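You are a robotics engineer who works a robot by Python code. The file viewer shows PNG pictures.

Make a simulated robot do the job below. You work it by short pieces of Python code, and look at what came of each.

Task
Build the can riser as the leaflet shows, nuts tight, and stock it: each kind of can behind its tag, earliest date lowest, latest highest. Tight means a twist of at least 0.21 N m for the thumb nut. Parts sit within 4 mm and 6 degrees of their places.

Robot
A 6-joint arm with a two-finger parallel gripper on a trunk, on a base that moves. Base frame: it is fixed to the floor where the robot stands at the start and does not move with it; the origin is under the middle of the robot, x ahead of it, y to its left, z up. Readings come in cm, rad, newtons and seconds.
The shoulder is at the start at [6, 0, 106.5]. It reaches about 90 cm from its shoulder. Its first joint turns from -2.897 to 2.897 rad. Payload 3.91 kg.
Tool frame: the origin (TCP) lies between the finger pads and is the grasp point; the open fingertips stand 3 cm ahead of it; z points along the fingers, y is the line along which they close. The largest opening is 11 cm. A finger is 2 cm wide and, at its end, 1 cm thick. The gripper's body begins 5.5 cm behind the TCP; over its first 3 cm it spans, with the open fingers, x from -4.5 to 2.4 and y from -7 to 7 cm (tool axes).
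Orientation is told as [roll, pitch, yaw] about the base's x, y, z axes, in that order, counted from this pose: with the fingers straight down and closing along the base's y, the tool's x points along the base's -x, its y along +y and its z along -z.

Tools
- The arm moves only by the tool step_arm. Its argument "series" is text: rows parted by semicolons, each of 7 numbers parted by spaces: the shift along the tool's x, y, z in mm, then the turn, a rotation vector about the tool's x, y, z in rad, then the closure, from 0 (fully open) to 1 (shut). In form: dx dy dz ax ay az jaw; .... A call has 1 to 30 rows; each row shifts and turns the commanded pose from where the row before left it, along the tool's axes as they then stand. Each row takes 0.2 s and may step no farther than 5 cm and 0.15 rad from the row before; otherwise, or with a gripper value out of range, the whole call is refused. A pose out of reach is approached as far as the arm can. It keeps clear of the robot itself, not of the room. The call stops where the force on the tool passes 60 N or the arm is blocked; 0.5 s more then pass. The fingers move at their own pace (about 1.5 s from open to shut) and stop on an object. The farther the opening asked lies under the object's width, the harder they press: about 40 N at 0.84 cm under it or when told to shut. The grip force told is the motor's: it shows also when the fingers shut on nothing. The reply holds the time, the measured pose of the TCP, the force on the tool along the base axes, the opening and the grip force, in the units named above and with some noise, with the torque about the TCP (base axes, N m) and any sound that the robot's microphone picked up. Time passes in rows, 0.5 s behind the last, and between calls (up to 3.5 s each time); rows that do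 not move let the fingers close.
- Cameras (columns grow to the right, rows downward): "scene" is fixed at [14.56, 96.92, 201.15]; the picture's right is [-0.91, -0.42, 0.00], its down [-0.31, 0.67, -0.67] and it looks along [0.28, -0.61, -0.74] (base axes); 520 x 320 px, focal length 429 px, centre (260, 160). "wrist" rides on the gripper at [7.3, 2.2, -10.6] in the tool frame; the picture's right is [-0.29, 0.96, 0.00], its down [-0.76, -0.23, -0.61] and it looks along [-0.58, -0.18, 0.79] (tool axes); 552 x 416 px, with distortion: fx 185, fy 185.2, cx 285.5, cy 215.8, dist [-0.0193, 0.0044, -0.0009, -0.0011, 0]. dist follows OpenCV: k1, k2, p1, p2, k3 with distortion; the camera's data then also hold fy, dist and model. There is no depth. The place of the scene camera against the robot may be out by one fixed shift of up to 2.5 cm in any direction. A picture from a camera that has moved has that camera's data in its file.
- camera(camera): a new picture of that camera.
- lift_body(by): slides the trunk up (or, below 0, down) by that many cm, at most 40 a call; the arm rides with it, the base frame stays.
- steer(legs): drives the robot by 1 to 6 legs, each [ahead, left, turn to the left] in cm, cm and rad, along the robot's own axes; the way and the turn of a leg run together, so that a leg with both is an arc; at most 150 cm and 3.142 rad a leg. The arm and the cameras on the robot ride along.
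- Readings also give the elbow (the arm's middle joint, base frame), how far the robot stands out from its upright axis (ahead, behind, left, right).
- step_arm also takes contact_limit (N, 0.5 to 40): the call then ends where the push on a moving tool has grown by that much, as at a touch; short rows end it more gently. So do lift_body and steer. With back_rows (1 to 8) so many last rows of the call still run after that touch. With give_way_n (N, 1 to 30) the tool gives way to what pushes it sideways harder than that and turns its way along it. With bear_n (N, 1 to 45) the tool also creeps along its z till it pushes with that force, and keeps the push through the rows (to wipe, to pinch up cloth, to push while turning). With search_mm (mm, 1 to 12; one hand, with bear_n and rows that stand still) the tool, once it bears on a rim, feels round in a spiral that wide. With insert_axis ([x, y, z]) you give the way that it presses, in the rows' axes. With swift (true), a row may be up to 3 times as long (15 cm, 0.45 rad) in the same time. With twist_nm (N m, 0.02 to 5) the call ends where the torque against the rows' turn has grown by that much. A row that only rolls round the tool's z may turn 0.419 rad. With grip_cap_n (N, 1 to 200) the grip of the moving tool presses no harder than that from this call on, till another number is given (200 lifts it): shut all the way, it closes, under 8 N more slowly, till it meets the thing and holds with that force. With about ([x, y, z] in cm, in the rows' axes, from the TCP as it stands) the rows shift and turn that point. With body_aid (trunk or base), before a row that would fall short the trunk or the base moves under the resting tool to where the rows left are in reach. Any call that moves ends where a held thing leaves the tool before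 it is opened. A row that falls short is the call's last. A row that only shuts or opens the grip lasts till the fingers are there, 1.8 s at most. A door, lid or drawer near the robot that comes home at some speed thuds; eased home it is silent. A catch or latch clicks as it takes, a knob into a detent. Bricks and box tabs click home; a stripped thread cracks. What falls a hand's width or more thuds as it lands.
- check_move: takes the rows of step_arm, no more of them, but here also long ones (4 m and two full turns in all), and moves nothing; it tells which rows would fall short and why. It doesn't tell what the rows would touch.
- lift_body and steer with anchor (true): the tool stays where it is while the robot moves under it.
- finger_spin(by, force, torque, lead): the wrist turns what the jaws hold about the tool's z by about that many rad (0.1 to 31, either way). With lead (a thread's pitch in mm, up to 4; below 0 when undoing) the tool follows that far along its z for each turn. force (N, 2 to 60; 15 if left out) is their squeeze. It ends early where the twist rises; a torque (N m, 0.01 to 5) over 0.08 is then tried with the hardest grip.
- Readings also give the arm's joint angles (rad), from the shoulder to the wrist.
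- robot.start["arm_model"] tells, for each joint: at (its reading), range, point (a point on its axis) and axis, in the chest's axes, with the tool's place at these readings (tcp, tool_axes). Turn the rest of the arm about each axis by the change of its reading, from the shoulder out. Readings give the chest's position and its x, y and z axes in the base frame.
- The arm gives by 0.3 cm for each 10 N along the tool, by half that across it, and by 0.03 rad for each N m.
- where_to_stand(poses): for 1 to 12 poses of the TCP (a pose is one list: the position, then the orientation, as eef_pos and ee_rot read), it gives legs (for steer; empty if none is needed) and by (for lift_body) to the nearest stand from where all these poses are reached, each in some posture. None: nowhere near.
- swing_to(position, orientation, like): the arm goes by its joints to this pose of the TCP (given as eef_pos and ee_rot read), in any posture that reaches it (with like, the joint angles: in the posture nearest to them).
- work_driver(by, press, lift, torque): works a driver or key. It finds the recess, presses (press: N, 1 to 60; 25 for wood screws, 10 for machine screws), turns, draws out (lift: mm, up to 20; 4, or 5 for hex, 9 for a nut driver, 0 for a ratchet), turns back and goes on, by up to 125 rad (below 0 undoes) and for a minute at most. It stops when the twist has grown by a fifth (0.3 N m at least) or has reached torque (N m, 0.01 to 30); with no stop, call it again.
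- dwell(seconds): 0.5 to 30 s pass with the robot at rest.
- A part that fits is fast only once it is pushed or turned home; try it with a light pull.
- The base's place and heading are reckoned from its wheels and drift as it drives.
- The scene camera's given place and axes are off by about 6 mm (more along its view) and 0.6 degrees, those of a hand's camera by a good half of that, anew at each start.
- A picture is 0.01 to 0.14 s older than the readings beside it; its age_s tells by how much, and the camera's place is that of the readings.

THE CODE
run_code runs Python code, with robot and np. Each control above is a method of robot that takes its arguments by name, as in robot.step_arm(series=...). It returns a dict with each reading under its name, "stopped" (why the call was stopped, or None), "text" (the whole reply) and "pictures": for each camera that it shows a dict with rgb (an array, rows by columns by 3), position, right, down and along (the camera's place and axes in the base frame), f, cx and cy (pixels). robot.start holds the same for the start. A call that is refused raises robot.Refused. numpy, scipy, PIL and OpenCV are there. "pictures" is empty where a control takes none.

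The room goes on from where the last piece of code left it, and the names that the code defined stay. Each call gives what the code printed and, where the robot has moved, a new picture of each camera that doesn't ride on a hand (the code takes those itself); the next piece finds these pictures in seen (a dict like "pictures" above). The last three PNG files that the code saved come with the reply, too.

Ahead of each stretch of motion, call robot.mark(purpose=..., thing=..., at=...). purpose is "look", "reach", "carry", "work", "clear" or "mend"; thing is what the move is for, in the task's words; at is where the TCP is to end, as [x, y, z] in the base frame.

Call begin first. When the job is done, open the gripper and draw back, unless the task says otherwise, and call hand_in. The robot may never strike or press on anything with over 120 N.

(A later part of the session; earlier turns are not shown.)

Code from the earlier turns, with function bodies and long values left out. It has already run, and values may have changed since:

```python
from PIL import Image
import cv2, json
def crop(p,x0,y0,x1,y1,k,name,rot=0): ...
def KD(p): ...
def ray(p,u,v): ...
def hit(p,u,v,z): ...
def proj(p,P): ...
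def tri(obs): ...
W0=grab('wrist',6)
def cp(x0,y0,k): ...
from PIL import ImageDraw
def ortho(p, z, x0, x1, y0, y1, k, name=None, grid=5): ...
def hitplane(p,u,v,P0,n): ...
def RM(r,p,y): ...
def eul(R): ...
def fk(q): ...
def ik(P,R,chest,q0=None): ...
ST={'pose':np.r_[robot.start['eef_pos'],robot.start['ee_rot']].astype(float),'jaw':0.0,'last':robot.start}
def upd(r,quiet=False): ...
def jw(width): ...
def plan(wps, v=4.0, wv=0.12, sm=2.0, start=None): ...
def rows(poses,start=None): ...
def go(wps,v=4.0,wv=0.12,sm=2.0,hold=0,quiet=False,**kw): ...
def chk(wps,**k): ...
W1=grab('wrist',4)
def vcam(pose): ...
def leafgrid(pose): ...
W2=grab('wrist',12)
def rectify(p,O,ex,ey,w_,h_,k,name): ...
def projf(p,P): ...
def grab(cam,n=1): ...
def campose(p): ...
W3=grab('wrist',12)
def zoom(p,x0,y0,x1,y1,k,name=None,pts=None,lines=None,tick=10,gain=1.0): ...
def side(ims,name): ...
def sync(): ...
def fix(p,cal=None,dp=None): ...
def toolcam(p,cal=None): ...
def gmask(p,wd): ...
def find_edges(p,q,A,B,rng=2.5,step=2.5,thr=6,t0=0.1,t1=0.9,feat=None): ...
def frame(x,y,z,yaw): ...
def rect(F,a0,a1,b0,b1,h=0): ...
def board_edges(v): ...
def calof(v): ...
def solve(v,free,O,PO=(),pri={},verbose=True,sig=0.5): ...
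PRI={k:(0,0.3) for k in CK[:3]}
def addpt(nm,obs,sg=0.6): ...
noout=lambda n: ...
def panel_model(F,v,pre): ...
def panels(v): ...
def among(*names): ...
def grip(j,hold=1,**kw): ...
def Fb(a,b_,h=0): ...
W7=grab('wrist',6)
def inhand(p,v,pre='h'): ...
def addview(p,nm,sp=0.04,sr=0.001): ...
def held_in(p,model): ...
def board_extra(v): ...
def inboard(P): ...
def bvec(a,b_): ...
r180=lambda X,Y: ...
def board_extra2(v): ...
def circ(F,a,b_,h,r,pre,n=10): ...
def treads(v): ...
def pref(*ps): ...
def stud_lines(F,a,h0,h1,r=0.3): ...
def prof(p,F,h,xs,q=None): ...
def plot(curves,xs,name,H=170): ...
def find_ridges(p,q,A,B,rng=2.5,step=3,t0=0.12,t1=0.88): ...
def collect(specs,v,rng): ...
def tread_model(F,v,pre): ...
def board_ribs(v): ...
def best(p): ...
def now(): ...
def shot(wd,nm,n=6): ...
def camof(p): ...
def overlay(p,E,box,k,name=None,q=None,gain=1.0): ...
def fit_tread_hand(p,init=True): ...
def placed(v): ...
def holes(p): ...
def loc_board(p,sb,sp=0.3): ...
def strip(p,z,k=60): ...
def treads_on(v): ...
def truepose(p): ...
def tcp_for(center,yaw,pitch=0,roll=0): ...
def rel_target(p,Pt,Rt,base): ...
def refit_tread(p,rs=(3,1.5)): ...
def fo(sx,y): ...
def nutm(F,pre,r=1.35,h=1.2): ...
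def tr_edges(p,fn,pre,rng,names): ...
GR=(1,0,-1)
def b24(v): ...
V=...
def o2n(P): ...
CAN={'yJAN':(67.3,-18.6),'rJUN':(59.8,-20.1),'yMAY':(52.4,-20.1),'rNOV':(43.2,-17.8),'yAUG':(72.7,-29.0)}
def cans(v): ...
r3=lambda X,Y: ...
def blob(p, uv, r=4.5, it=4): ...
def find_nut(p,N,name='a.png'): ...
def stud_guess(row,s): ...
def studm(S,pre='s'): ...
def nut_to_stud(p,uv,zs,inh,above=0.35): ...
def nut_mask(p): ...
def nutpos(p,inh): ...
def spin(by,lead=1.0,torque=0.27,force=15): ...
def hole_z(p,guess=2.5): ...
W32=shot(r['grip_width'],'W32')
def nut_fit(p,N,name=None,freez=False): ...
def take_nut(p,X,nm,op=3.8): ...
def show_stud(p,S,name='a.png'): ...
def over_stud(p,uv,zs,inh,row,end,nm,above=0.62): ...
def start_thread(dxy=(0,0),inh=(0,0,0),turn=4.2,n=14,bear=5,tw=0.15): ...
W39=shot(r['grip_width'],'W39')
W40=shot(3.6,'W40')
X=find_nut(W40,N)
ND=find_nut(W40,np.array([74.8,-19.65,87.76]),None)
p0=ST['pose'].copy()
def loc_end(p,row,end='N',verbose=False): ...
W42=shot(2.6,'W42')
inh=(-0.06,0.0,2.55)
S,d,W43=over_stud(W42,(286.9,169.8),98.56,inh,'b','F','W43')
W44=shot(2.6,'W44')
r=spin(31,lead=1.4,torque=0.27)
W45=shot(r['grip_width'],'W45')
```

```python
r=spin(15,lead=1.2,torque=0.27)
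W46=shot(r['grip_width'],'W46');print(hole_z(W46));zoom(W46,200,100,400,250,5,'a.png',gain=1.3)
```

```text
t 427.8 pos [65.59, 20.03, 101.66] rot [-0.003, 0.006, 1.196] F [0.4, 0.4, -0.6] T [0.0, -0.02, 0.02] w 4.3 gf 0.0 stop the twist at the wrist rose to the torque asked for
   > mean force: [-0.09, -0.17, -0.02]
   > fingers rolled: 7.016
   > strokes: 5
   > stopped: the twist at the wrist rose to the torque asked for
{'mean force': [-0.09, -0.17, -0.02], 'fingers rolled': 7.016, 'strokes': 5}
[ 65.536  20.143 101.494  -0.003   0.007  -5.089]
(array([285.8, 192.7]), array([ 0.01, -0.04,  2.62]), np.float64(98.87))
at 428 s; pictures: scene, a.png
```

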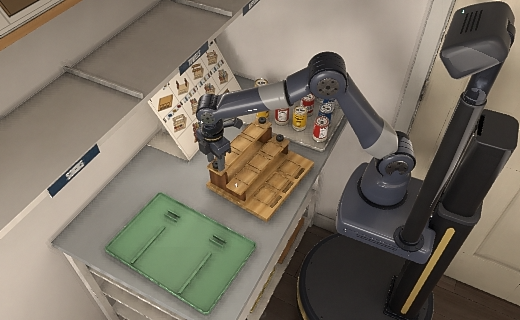

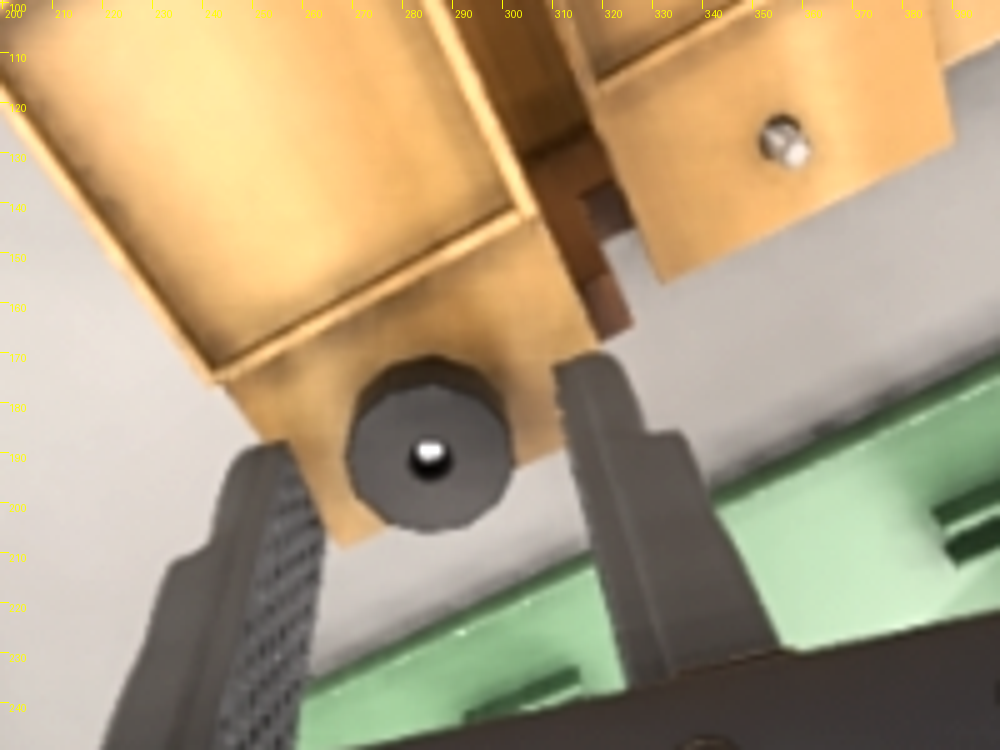

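```python
def now():
    P,E_=best(grab('wrist',1));q=ST['last']['joint angles'];ref=-(q[0]+q[6]);E_[2]+=2*np.pi*np.round((ref-E_[2])/(2*np.pi));return np.r_[P,E_]
sync();p0=ST['pose'].copy();print(p0);N=ND.copy()
robot.mark(purpose='reach',thing='fourth thumb nut',at=[N[0],N[1],90.2])
go([(p0[0],p0[1],104,0,0,p0[5],jw(4.2),2.5),(67,-11,103,0,0,0.7,jw(4.0)),(N[0]-0.5,N[1]+0.5,99.5,0,0,0.5,jw(3.8)),(N[0],N[1],96,0,0,0.5,jw(3.8)),(N[0],N[1],92.3,0,0,0.5,jw(3.8),2)],v=4,wv=0.14)
W47=shot(3.8,'W47');print(W47['tcp']);X=find_nut(W47,N);print(X,X-W47['tcp'][0]);crop(W47,0,0,552,280,2,'b.png',180)
```

```text
[ 65.536  20.143 101.494  -0.003   0.007   1.195]
t 432.1 pos [74.99, -19.72, 92.49] rot [0.001, -0.003, 0.496] F [0.7, 1.2, -0.6] T [0.03, -0.04, 0.0] w 3.85 gf 0.1 stop None
   > joints allow a turn about the tool's z of: [3.665, -2.094]
(array([ 74.888, -19.561,  92.34 ]), array([ 0.001, -0.   ,  0.496]))
[ 74.81  -19.627  87.76 ] [-0.078 -0.066 -4.58 ]
at 432 s; pictures: scene, a.png, b.png
```

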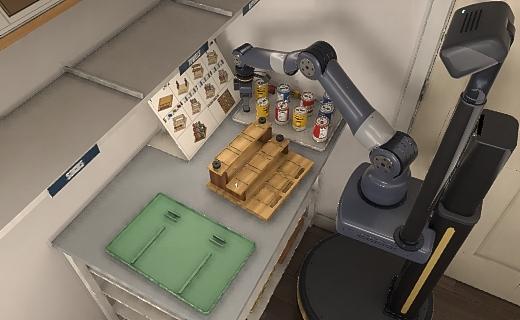

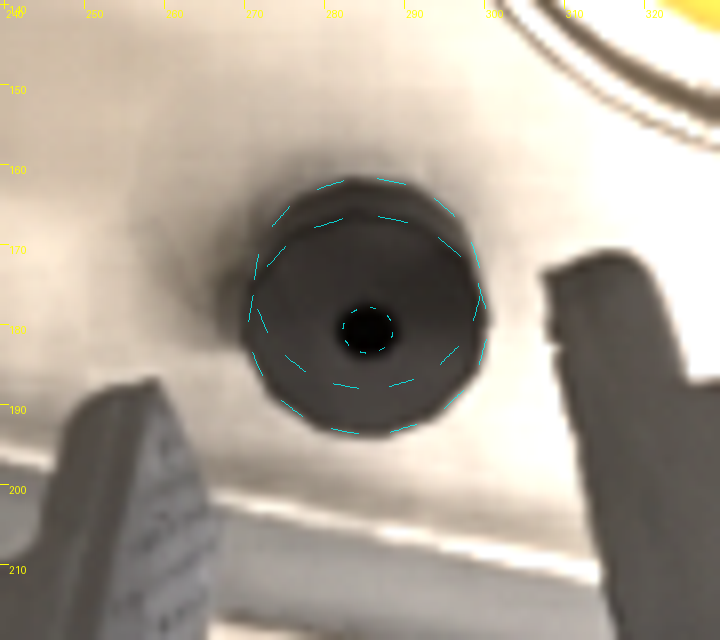

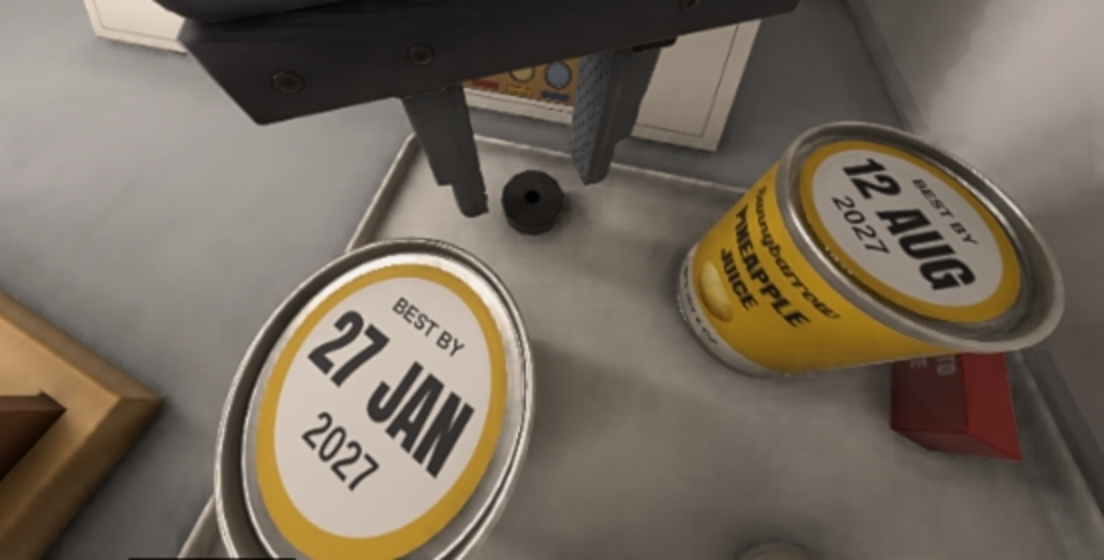

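```python
inh=take_nut(W47,X,'W48',op=3.8)
S=stud_guess('a',1)+[-0.05,-0.03,-0.16];print(S)
p0=ST['pose'].copy();e_=[p0[3],p0[4],1.45]
robot.mark(purpose='carry',thing='fourth thumb nut onto the lower left stud',at=[S[0],S[1],S[2]+3.6])
go([(p0[0],p0[1],99.5,*p0[3:],1,3.5),(66,-14,104,p0[3],p0[4],0.75,1),(S[0]-1,S[1]-6,103.5,*e_,1),(S[0],S[1],S[2]+7.35,*e_,1,2)],v=4)
W49=shot(2.6,'W49');print(W49['tcp']);loc_end(W49,'a','F',verbose=True);show_stud(W49,S)
```

```text
t 433.6 pos [74.88, -19.7, 90.25] rot [0.002, -0.003, 0.496] F [-0.2, -0.7, -0.9] T [0.05, 0.0, -0.01] w 3.85 gf 0.1 stop None
   > joints allow a turn about the tool's z of: [3.665, -2.094]
t 434.4 pos [74.85, -19.56, 90.29] rot [0.002, -0.003, 0.496] F [0.2, 0.0, 0.6] T [0.03, 0.01, -0.02] w 2.62 gf 40.2 stop None
   > mean force: [0.29, 0.15, -0.01]
   > joints allow a turn about the tool's z of: [3.665, -2.094]
in hand [0.134 0.005 2.431] (array([285.8, 192.5]), array([ 0.01, -0.03,  2.66]), np.float64(87.53))
[58.005 21.312 94.012]
t 439.2 pos [58.22, 21.16, 101.35] rot [0.0, -0.001, 1.452] F [-0.2, -0.3, 0.1] T [-0.02, 0.01, -0.03] w 2.62 gf 39.4 stop None
   > joints allow a turn about the tool's z of: [3.84, -1.92]
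(array([ 58.163,  21.244, 101.288]), array([0.001, 0.001, 1.45 ]))
W49_x=0.05879(0.015)  W49_y=0.06046(0.013)  W49_z=0.05447(0.044)  W49_a=-8.761e-05(0.001)  W49_b=1.099e-05(0.001)  W49_c=0.0001263(0.00097)
rms 0.16050644962540483 141
at 439 s; pictures: scene, a.png
```

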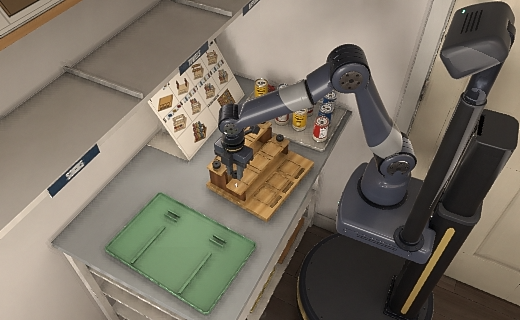

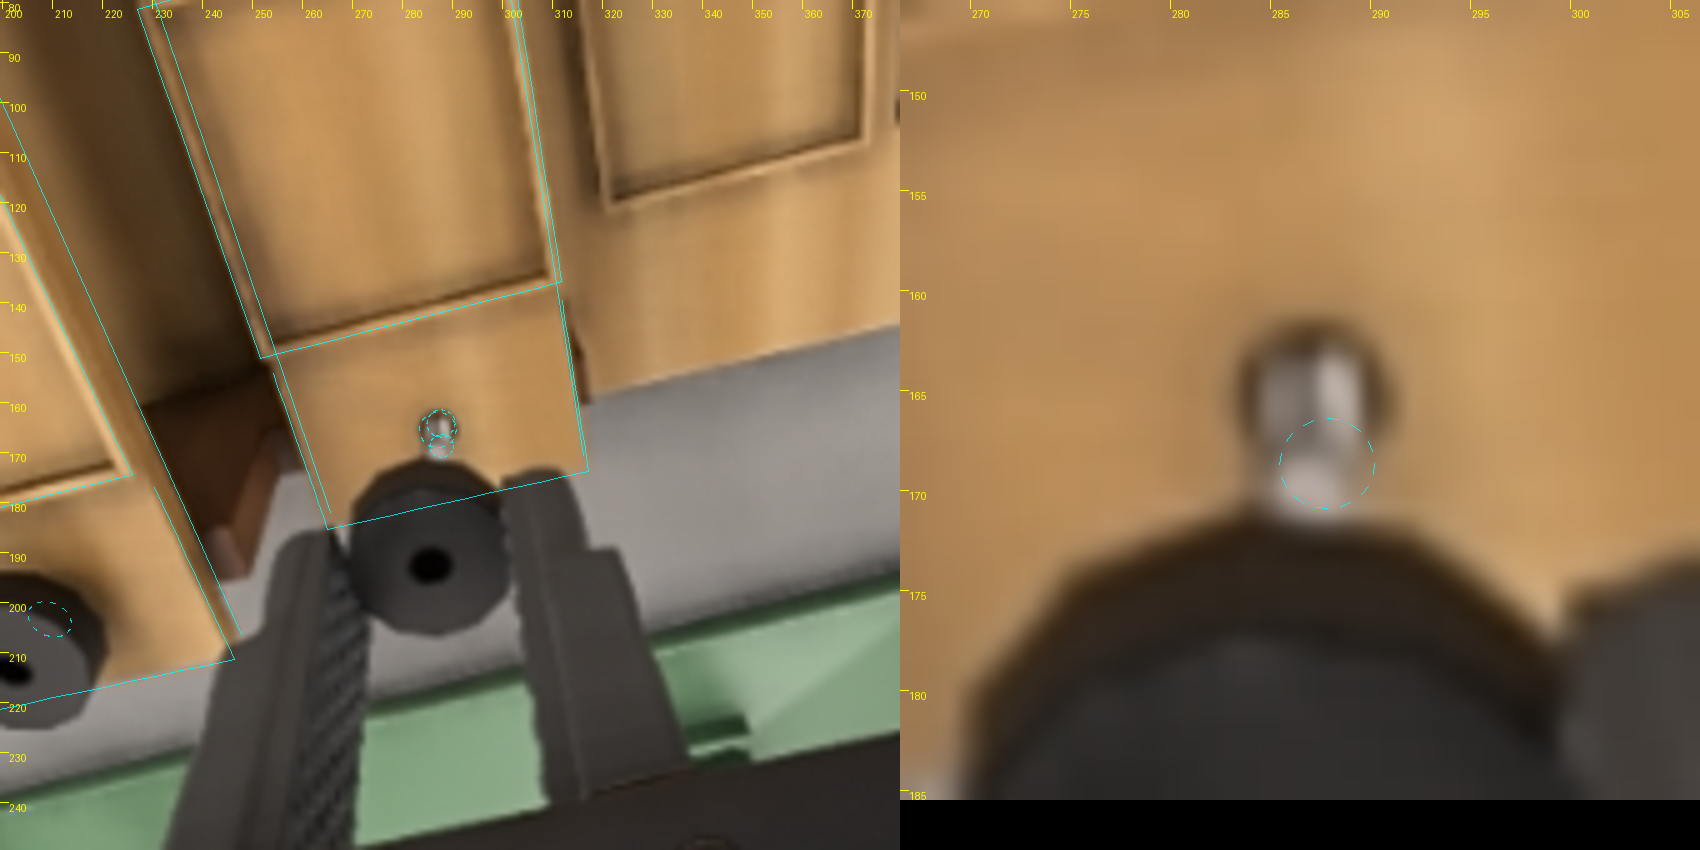

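```python
inh=(0.1,0.0,2.46)
S,d,W50=over_stud(W49,(287.0,169.9),94.01,inh,'a','F','W50')
assert np.linalg.norm(d[:2])<0.25
robot.mark(purpose='work',thing='fourth thumb nut: screw it down',at=[S[0],S[1],S[2]+2.9])
r=start_thread(0.7*d[:2],inh,turn=3.5,n=12)
W51=shot(2.6,'W51');print(hole_z(W51));zoom(W51,200,100,400,250,5,'a.png',gain=1.3)
```

```text
W50_x=0.07058(0.013)  W50_y=0.0998(0.01)  W50_z=0.06628(0.035)  W50_a=-0.0001189(0.001)  W50_b=1.866e-05(0.001)  W50_c=0.000165(0.00097)
rms 0.18771858207358505 125
stud [58.138 21.393 94.01 ] left [ 0.049 -0.022 -0.823] [-0.005  0.     1.45 ]
t 444.2 pos [58.03, 21.09, 97.23] rot [0.002, 0.003, -2.055] F [-2.9, -1.8, 3.7] T [0.05, -0.03, 0.03] w 2.62 gf 39.7 stop None
   > joints allow a turn about the tool's z of: [0.349, -5.411]
moved [ 0.052 -0.209 -1.16   0.007  0.004 -3.503]
(array([285.6, 192.8]), array([ 0.01, -0.05,  2.61]), np.float64(94.56))
at 444 s; pictures: scene, a.png
```

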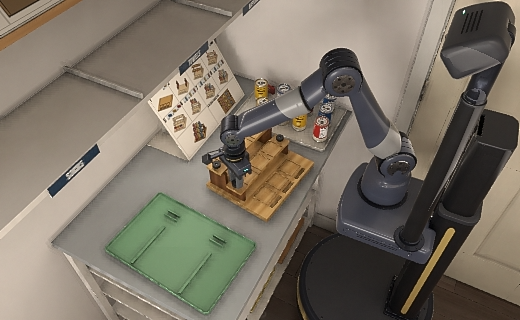

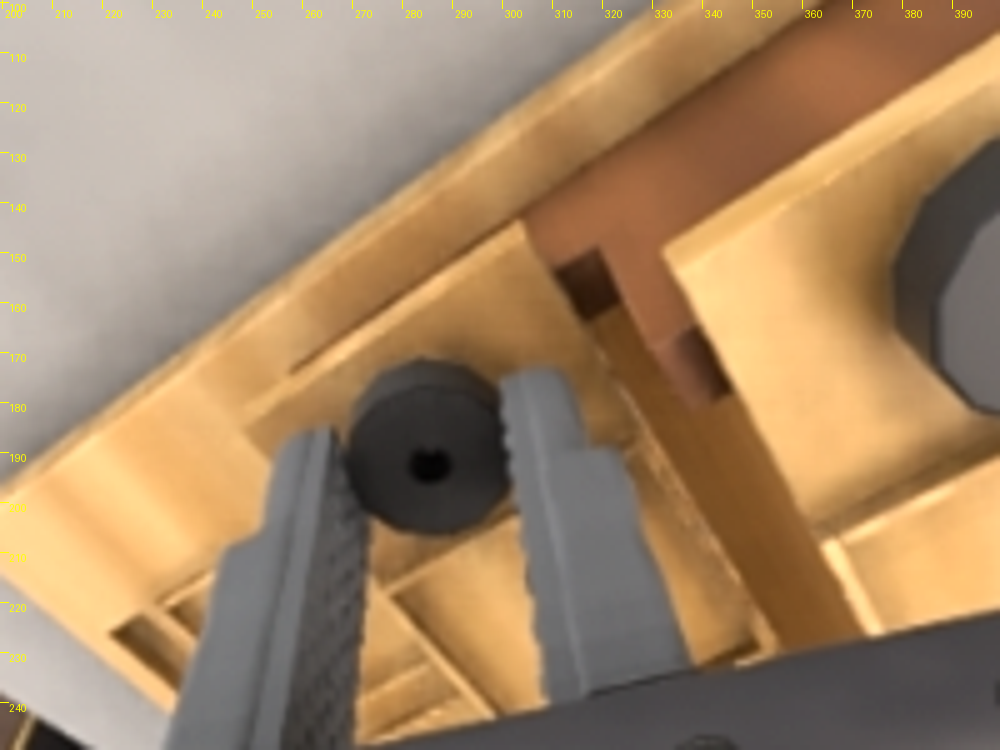

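```python
r=spin(31,lead=1.2,torque=0.27)
if not r['stopped']:
    W52=shot(r['grip_width'],'W52');print(hole_z(W52))
    r=spin(15,lead=1.0,torque=0.27)
W53=shot(r['grip_width'],'W53');print(hole_z(W53));zoom(W53,200,100,400,250,5,'a.png',gain=1.3)
```

```text
t 503.8 pos [58.25, 21.22, 97.24] rot [0.005, -0.009, -2.058] F [-0.4, 0.6, 0.6] T [0.02, 0.01, -0.01] w 4.15 gf 0.1 stop None
   > mean force: [-0.24, 0.34, -0.19]
   > fingers rolled: 15.708
   > strokes: 6
{'mean force': [-0.24, 0.34, -0.19], 'fingers rolled': 15.708, 'strokes': 6}
[58.211 21.36  97.128  0.003 -0.008 -2.06 ]
(array([285.4, 193.3]), array([ 0.02, -0.06,  2.52]), np.float64(94.61))
t 549.7 pos [58.32, 21.32, 97.16] rot [-0.012, 0.018, 0.774] F [0.7, 0.3, 0.5] T [0.03, 0.01, 0.0] w 4.16 gf 0.0 stop the twist at the wrist rose to the torque asked for
   > mean force: [0.01, 0.12, 0.12]
   > fingers rolled: 6.894
   > strokes: 5
   > stopped: the twist at the wrist rose to the torque asked for
{'mean force': [0.01, 0.12, 0.12], 'fingers rolled': 6.894, 'strokes': 5}
[58.215 21.422 96.99  -0.012  0.019  0.771]
(array([286.3, 194.2]), array([-0.  ,  0.  ,  2.38]), np.float64(94.61))
at 550 s; pictures: scene, a.png
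```

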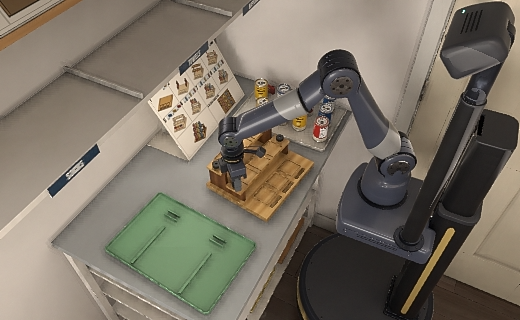

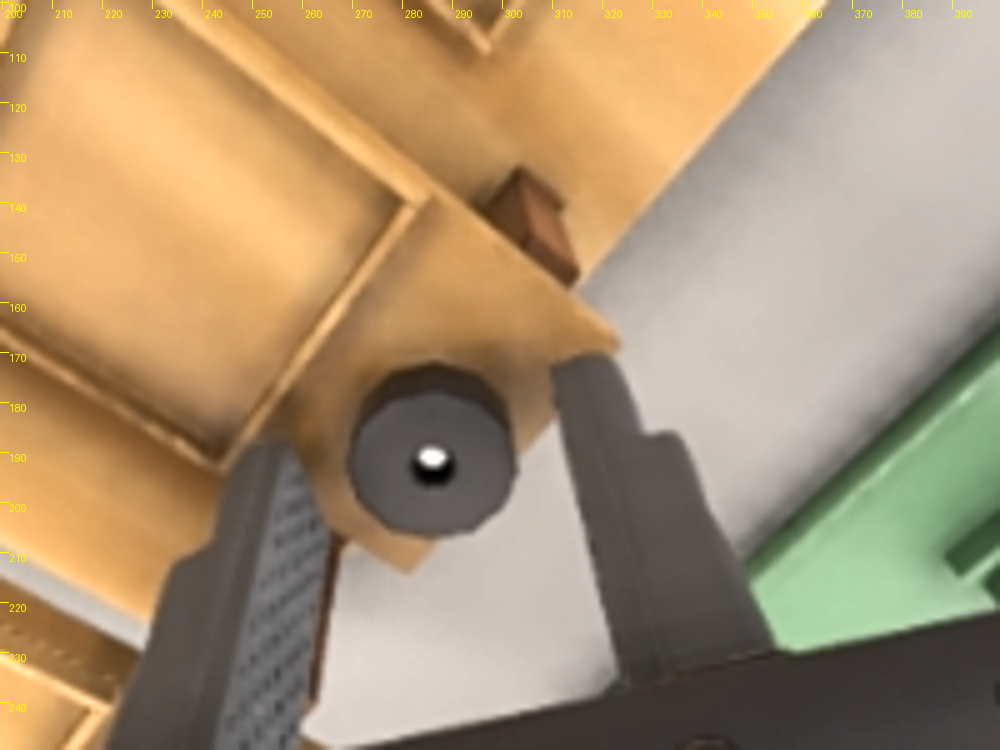

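```python
side([zoom(p,262,165,312,215,8,gain=1.8) for p in(W32,W39,W46,W53)],'a.png')
side([zoom(W47,20,30,130,130,7,gain=1.6),zoom(W7,70,200,140,290,8,gain=1.6)],'b.png')
side([zoom(W3,40,190,150,290,7,gain=1.3),zoom(W0,250,215,310,260,10,gain=1.4)],'c.png')
```

```text
at 550 s; pictures: a.png, b.png, c.png
```

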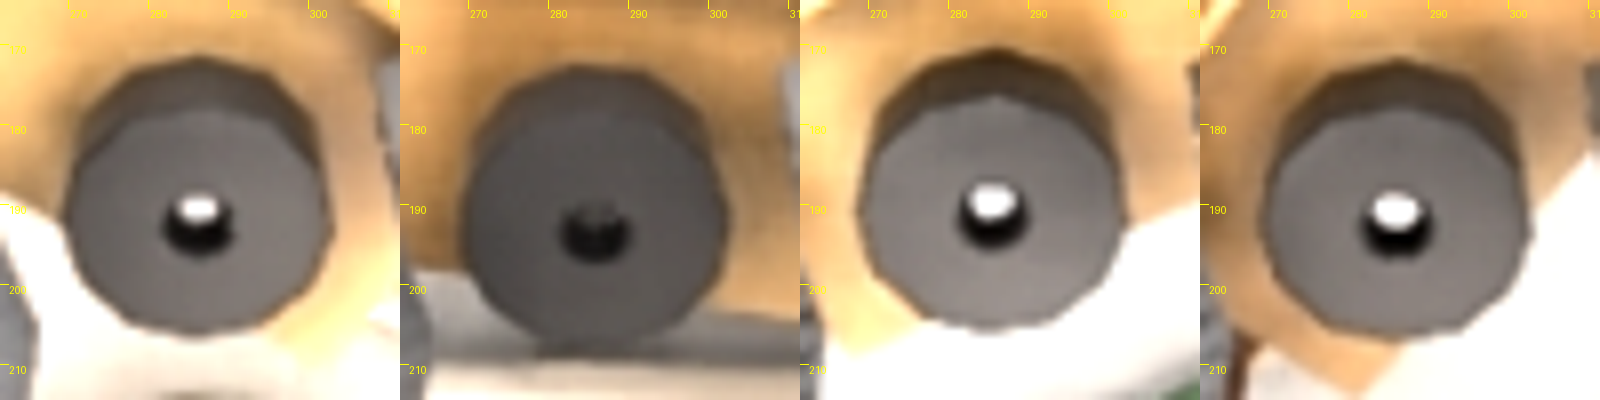

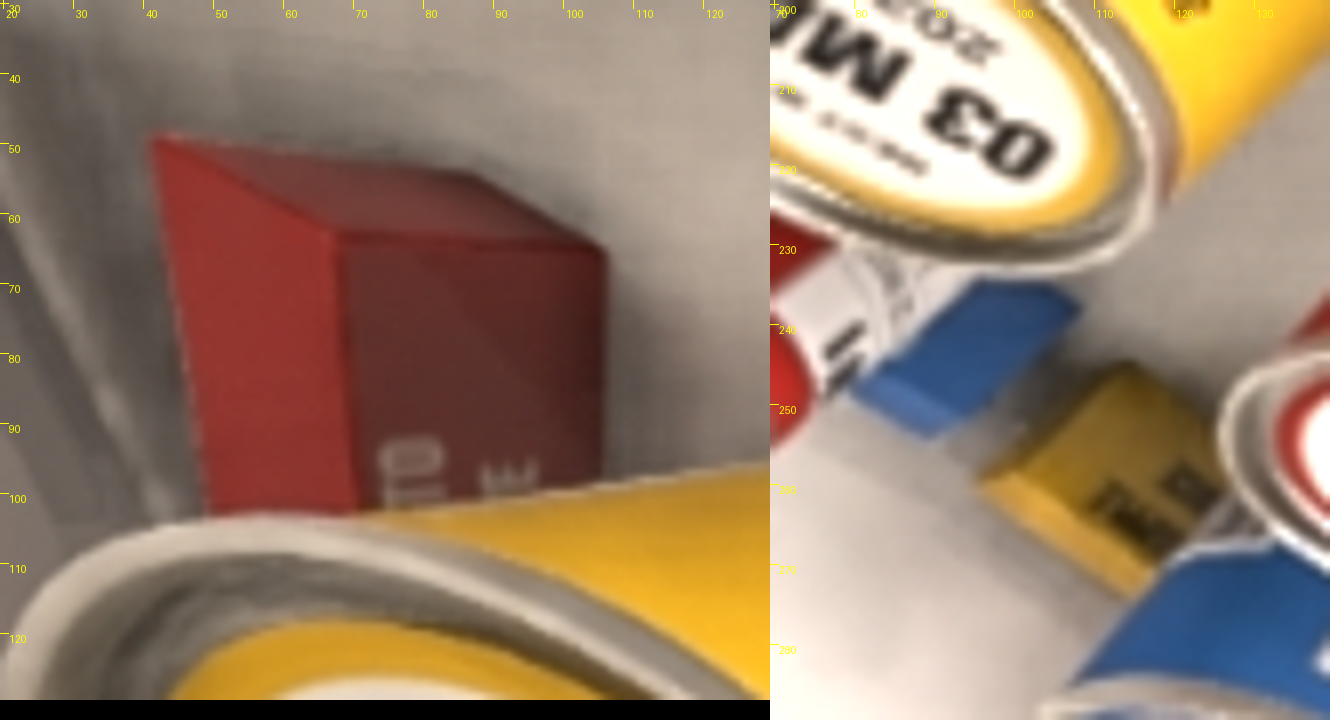

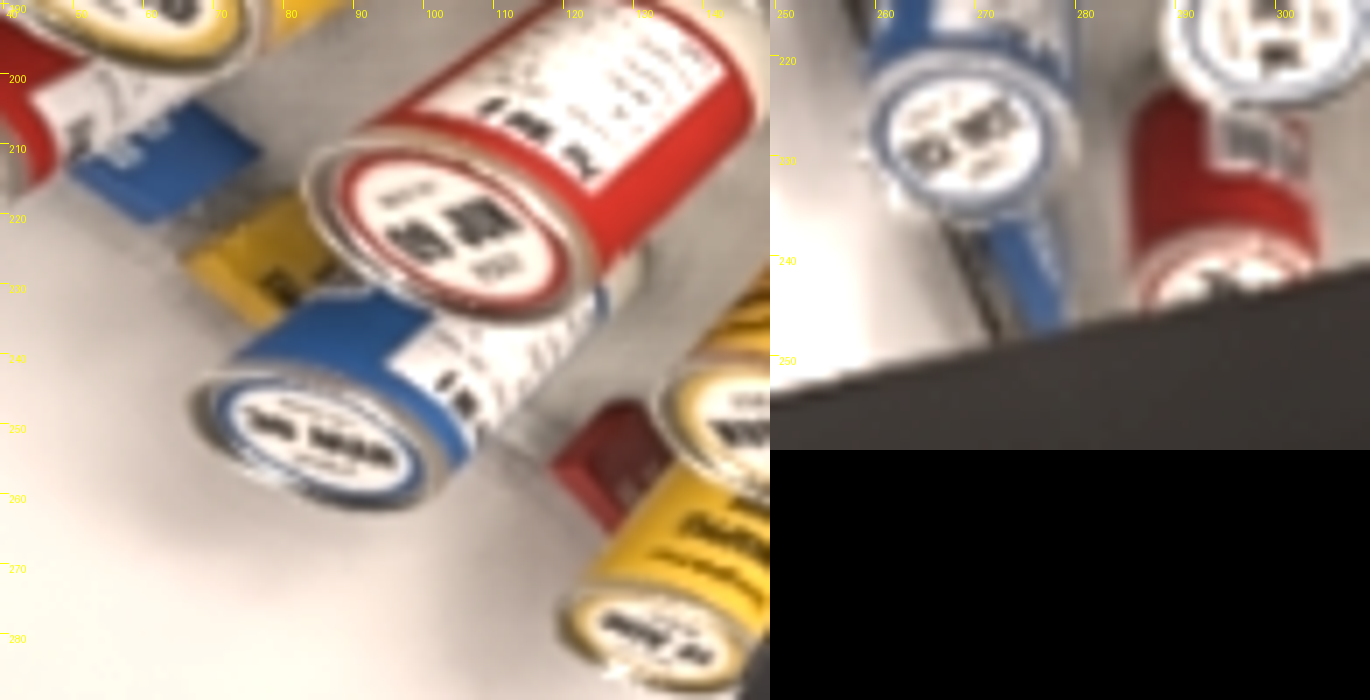

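```python
q47=camof(W47);q7=camof(W7);q3=camof(W3);zf=86.67
def vert(q,b_,t_):
    B=hit(q,*b_,zf);d=ray(q,*t_);s=((B[:2]-q['position'][:2])@d[:2])/(d[:2]@d[:2]);return B,(q['position']+s*d)
print('red',vert(q47,(86.9,54.5),(40.9,48.8)),vert(q47,(106.1,65.2),(67.4,62.6)))
print('red along',hit(q47,70.3,102,89.6),hit(q47,105.5,96,zf))
print('yel',vert(q7,(114.9,244.8),(97,259.3)),hit(q7,117,270.5,89.6))
print('blue',vert(q7,(108.5,238),(93,252)),hit(q7,81.5,245.5,89.6),hit(q3,76.5,211.5,zf))
crop(W47,0,0,200,280,4,'a.png');
I=ortho(q47,86.3,60,90,-44,-24,35,'b.png',grid=1)
q0=fix(W0);q1=camof(W1)
side([ortho(q0,86.3,32,60,-46,-24,30,grid=1),ortho(q1,86.3,32,60,-46,-24,30,grid=1)],'c.png')
```

```text
red (array([ 68.911, -34.369,  86.67 ]), array([ 68.905, -34.37 ,  89.529])) (array([ 69.26 , -33.322,  86.67 ]), array([ 69.258, -33.322,  89.472]))
red along [ 71.312 -33.976  89.6  ] [ 71.219 -34.027  86.67 ]
yel (array([ 58.989, -34.967,  86.67 ]), array([ 58.682, -35.027,  89.791])) [ 61.769 -35.249  89.6  ]
blue (array([ 57.592, -34.445,  86.67 ]), array([ 57.556, -34.451,  89.536])) [ 56.032 -34.425  89.6  ] [ 57.664 -34.552  86.67 ]
at 550 s; pictures: a.png, b.png, c.png
```

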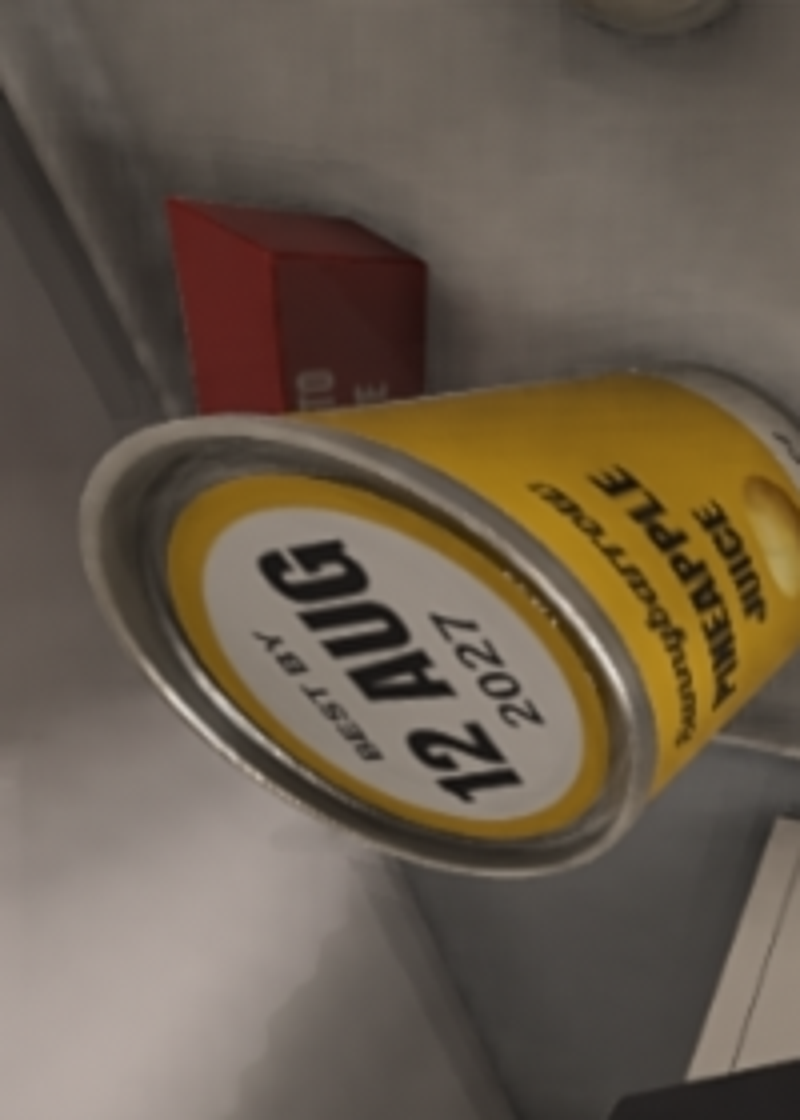

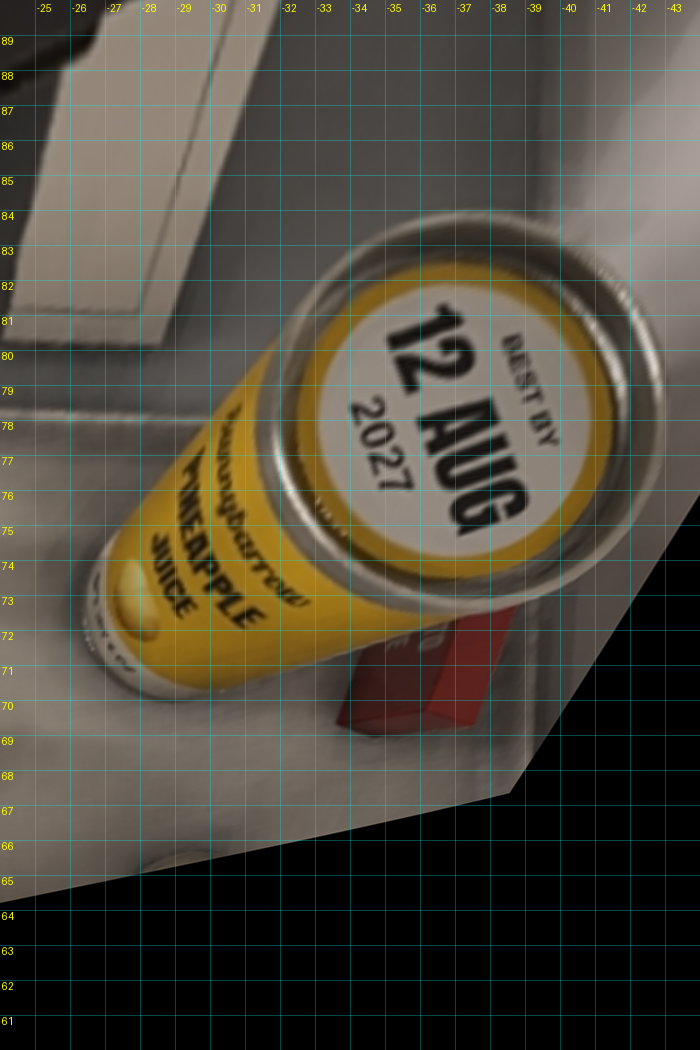

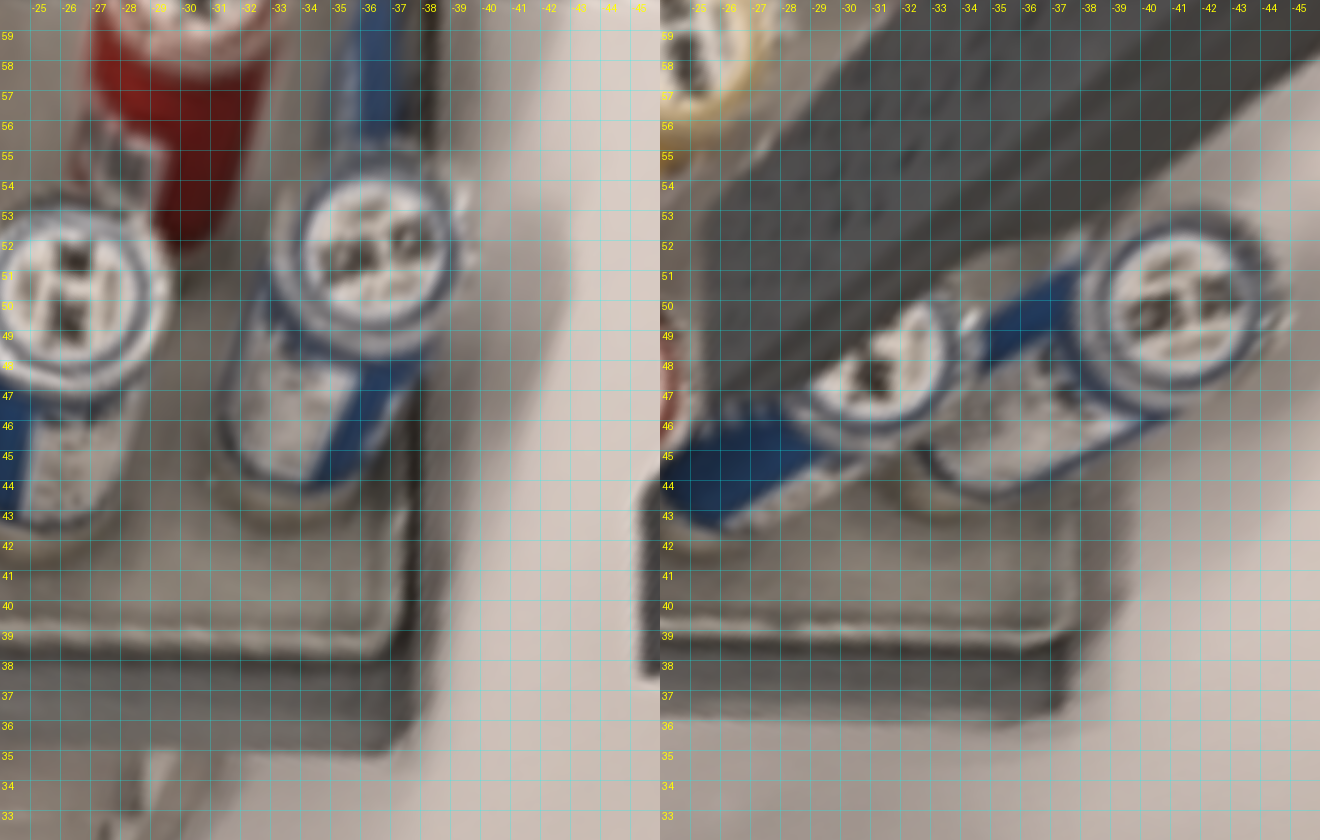

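```python
side([zoom(W0,230,60,300,190,7,gain=1.7),zoom(W1,190,55,280,165,8,gain=1.7)],'a.png')
q2=fix(W2);zoom(W2,110,100,210,260,6,'b.png',gain=1.4)
```

```text
at 550 s; pictures: a.png, b.png
```

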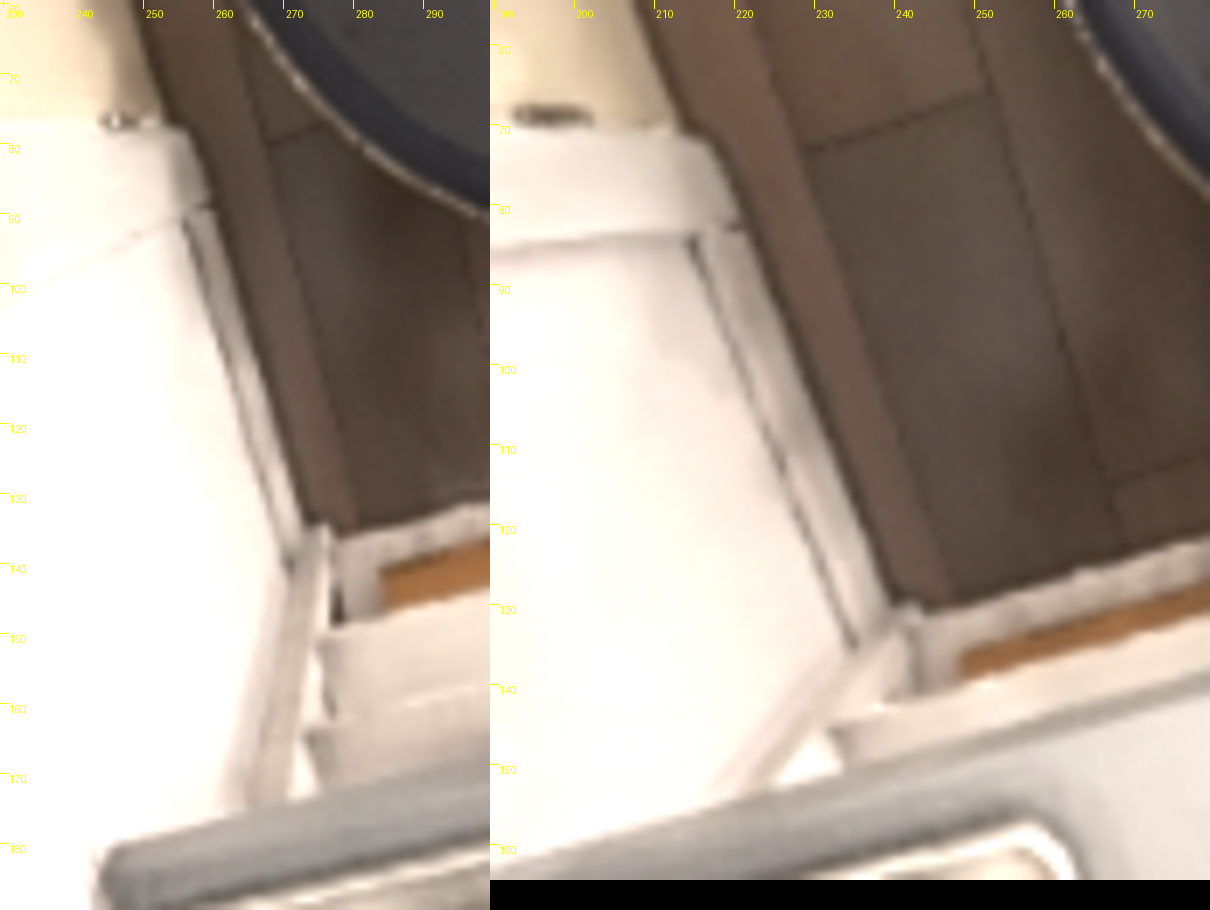

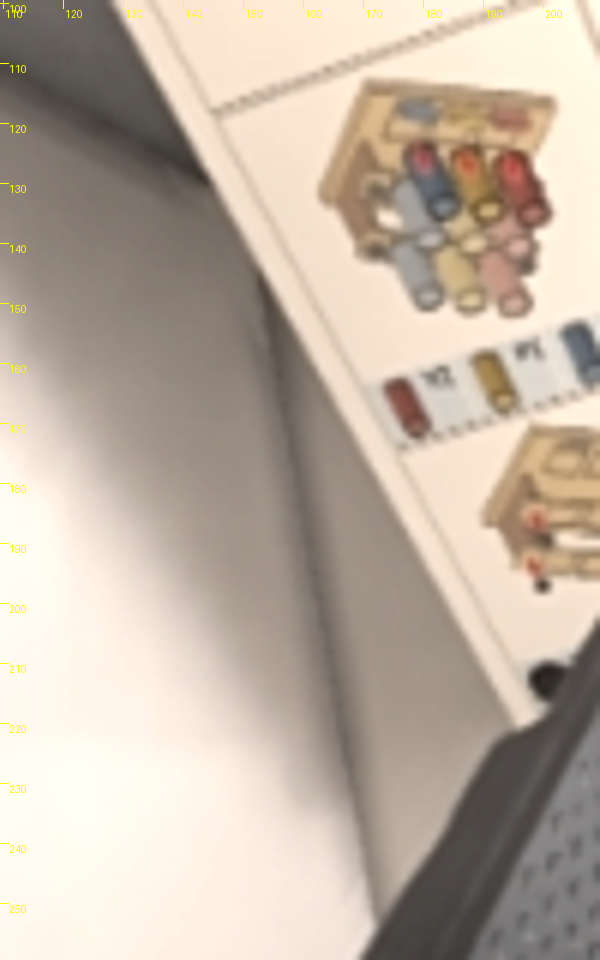

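```python
a0=cp(230,60,7);a1=cp(190,55,8);b2=cp(110,100,6)
print('skirting foot W0',[o2n(hit(q0,*a0(*uv),0)) for uv in[(214,210),(303,525)]])
print('skirting foot W1',[hit(q1,*a1(X-490,Y),0) for X,Y in[(745,230),(893,603)]])
print('skirting top',tri([(q0,*a0(187,222)),(q1,*a1(692-490,243))]))
for z in(8,10,12):print(z,[o2n(hit(q0,*a0(*uv),z)).round(1) for uv in[(187,222),(292,568)]],[hit(q1,*a1(X-490,Y),z).round(1) for X,Y in[(692,243),(856,645)]])
for uv in[(262,285),(310,560),(375,910)]:
    d=ray(q2,*b2(*uv));print([ (q2['position']+d*(x-q2['position'][0])/d[0]).round(1) for x in(99,101)])
print([hit(q2,*b2(*uv),86.3) for uv in[(0,65),(205,178)]],[hit(camof(W3),*r180(*uv),86.3) for uv in [(5,362),(175,325)]],[hit(q2,*r180(*uv),86.3) for uv in [(5,808),(220,745)]])
```

```text
skirting foot W0 [array([ 19.171, -37.149,   0.   ]), array([ 44.65 , -38.145,   0.   ])]
skirting foot W1 [array([ 19.167, -36.637,   0.   ]), array([ 44.949, -37.106,   0.   ])]
skirting top (array([ 19.191, -37.721,   9.346]), [array([-0. ,  0.3]), array([-0. , -0.3])])
8 [array([ 19.2, -38.5,   8. ]), array([ 46.1, -39.3,   8. ])] [array([ 19.2, -38.2,   8. ]), array([ 45.8, -38.9,   8. ])]
10 [array([ 19.2, -38.2,  10. ]), array([ 45.7, -39. ,  10. ])] [array([ 19.4, -37.6,  10. ]), array([ 45.4, -38.3,  10. ])]
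12 [array([ 19.1, -37.9,  12. ]), array([ 45.2, -38.7,  12. ])] [array([ 19.5, -37. ,  12. ]), array([ 45.1, -37.7,  12. ])]
[array([ 99. , -40.1,  89.2]), array([101. , -41.9,  87.8])]
[array([ 99. , -40.1, 100.5]), array([101. , -41.9,  99.7])]
[array([ 99. , -40. , 114.3]), array([101. , -41.9, 114.3])]
[array([ 89.271, -39.086,  86.3  ]), array([ 96.361, -39.303,  86.3  ])] [array([103.666,  58.129,  86.3  ]), array([103.047,  40.584,  86.3  ])] [array([104.071,  44.977,  86.3  ]), array([102.108,  25.276,  86.3  ])]
at 550 s; pictures: none, as the robot has not moved
```

```python
CAN.update({'bMAR':(63.3,-29.6),'rFEB':(52.9,-28.7),'bJUL':(44.6,-25.2),'bOCT':(45.7,-33.9)})
TAG={'blue':[54.85,-35.0,0.0],'yel':[61.6,-35.8,-0.09],'red':[71.7,-34.75,-0.33]}
def tag_model(F,v,pre):
    l,t,h=v['gl'],v['gt'],v['gh'];E={}
    for nm,hh in(('top',h),('bot',0)):
        for i,ed in enumerate(rect(F,-l,l,-t,t,hh)):E[pre+nm+str(i)]=ed
    for i,(a_,b_) in enumerate(((-l,-t),(l,-t),(l,t),(-l,t))):E[pre+'v%d'%i]=(F(a_,b_,0),F(a_,b_,h))
    return E
V.update(gl=2.75,gt=0.56,gh=2.85,gz=86.67)
for k,t in TAG.items():V[k+'x'],V[k+'y'],V[k+'a']=t
def tags(v):
    E={}
    for k in TAG:E.update(tag_model(frame(v[k+'x'],v[k+'y'],v['gz'],v[k+'a']),v,k))
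    return E
def simview(pose,wd):
    p=dict(W53);p['tcp']=(np.array(pose[:3]),np.array(pose[3:6]));q=fix(p);I=Image.new('RGB',(552,416),(200,200,200));d=ImageDraw.Draw(I)
    for k,(A_,B_) in tags(V).items():d.line([tuple(x) for x in projf(q,np.array([A_,B_]))],fill={'b':'blue','y':'orange','r':'red'}[k[0]])
    for k,(x,y) in CAN.items():
        pts=projf(q,np.array([(x+2.65*np.cos(a),y+2.65*np.sin(a),z) for a in np.linspace(0,6.28,20) for z in(86.7,95)]))
        if (pts==-10).any():continue
        d.polygon([tuple(x_[0]) for x_ in cv2.convexHull(pts.astype(np.float32))],fill=(120,120,120),outline='black');d.text(tuple(projf(q,np.array([x,y,95]))[0]),k,fill='yellow')
    a=np.array(I);a[gmask(p,wd)>0]//=4;return Image.fromarray(a[:300])
cands=[(60,-28,104,0,0,-0.5),(58,-28,104,0,0,-0.9),(58,-30,103,0,0,-1.2),(64,-28,104,0,0,-0.3),(55,-32,104,0,0,-1.57),(54.85,-33.5,97,0,0.15,-1.57)]
M=Image.new('RGB',(1656,600))
for i,cn in enumerate(cands): M.paste(simview(cn,6.4),((i%3)*552,(i//3)*300))
M.save('a.png')
```

```text
at 550 s; pictures: a.png
```

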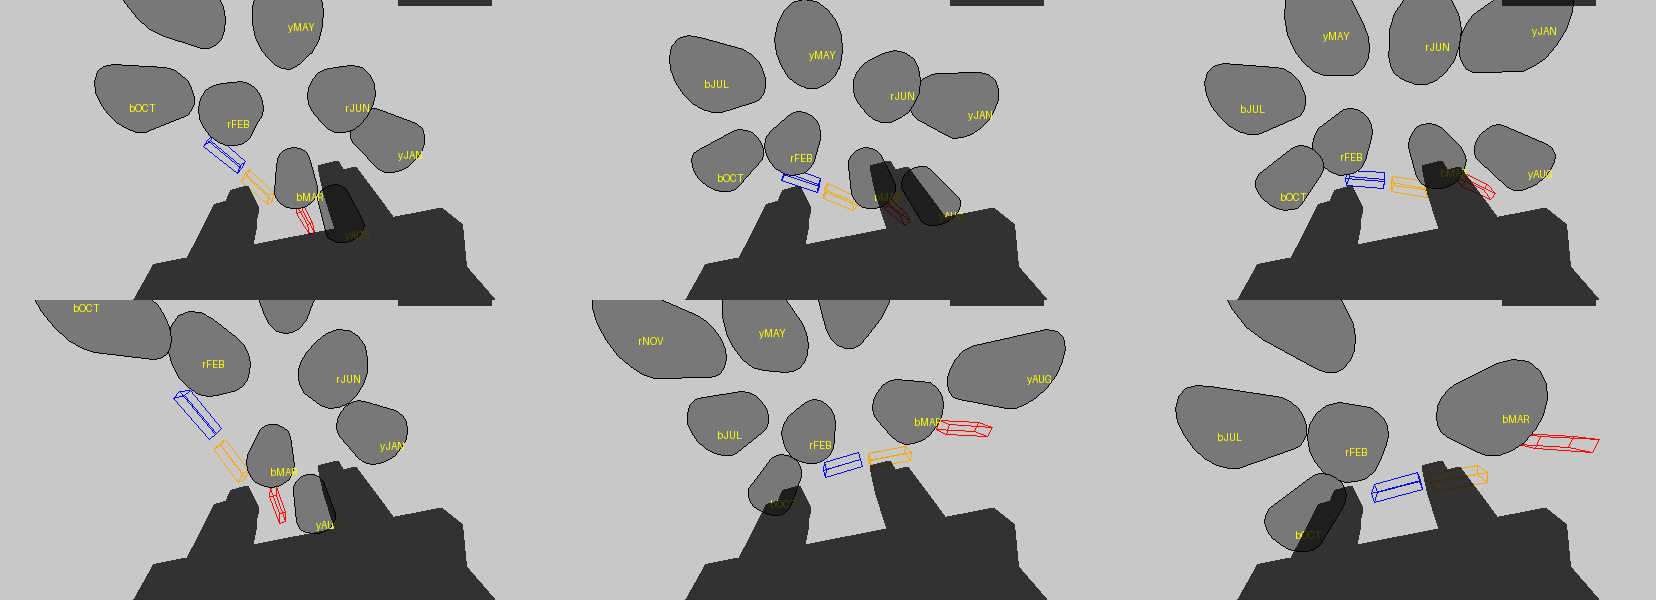

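```python
def wall_y(x): return -38.1-0.025*(x-19)
BODY=np.array([(x,y,z) for x in(-4.5,2.4) for y in(-7,7) for z in(-5.5,-8.5)]+[(x,y,z) for x in(-5.2,3) for y in(-7.2,7.2) for z in(-9,-14)]+[(7.3+a,2.2+b_,-10.6+c_) for a in(-2,2.5) for b_ in(-3,3) for c_ in(-2,2)])
def clear(wps,**k):
    ps=plan(wps,**k);m=1e9;mz=1e9
    for p in ps:
        X=p[:3]+BODY@RM(*p[3:6]).T;m=min(m,(X[:,1]-wall_y(X[:,0])).min());mz=min(mz,X[:,2].min())
    print('rows',len(ps),'wall room %.1f'%m,'body lowest %.1f'%mz);return m
sync();p0=ST['pose'].copy()
wp=[(p0[0],p0[1],103,0,0,p0[5],jw(4.5),2.5),(57,0,104,0,0,0.1,jw(6.2)),(59,-27.5,104,0,0,-0.6,jw(6.2))]
clear(wp)
robot.mark(purpose='reach',thing='blue tag',at=[54.85,-34.2,91])
go(wp,v=4.5,wv=0.14)
W54=shot(6.2,'W54',8);print(W54['tcp']);crop(W54,0,0,552,280,3,'a.png',180)
overlay(W54,tags(V),(180,120,340,250),8,'b.png',gain=1.4)
```

```text
rows 17 wall room 2.7 body lowest 103.0
t 554.0 pos [59.18, -27.62, 103.91] rot [0.007, -0.003, -0.596] F [0.3, 0.2, 0.1] T [-0.03, -0.03, -0.01] w 6.15 gf 0.2 stop None
   > joints allow a turn about the tool's z of: [2.967, -2.967]
(array([ 59.046, -27.484, 103.779]), array([ 0.008,  0.   , -0.598]))
at 554 s; pictures: scene, a.png, b.png
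```

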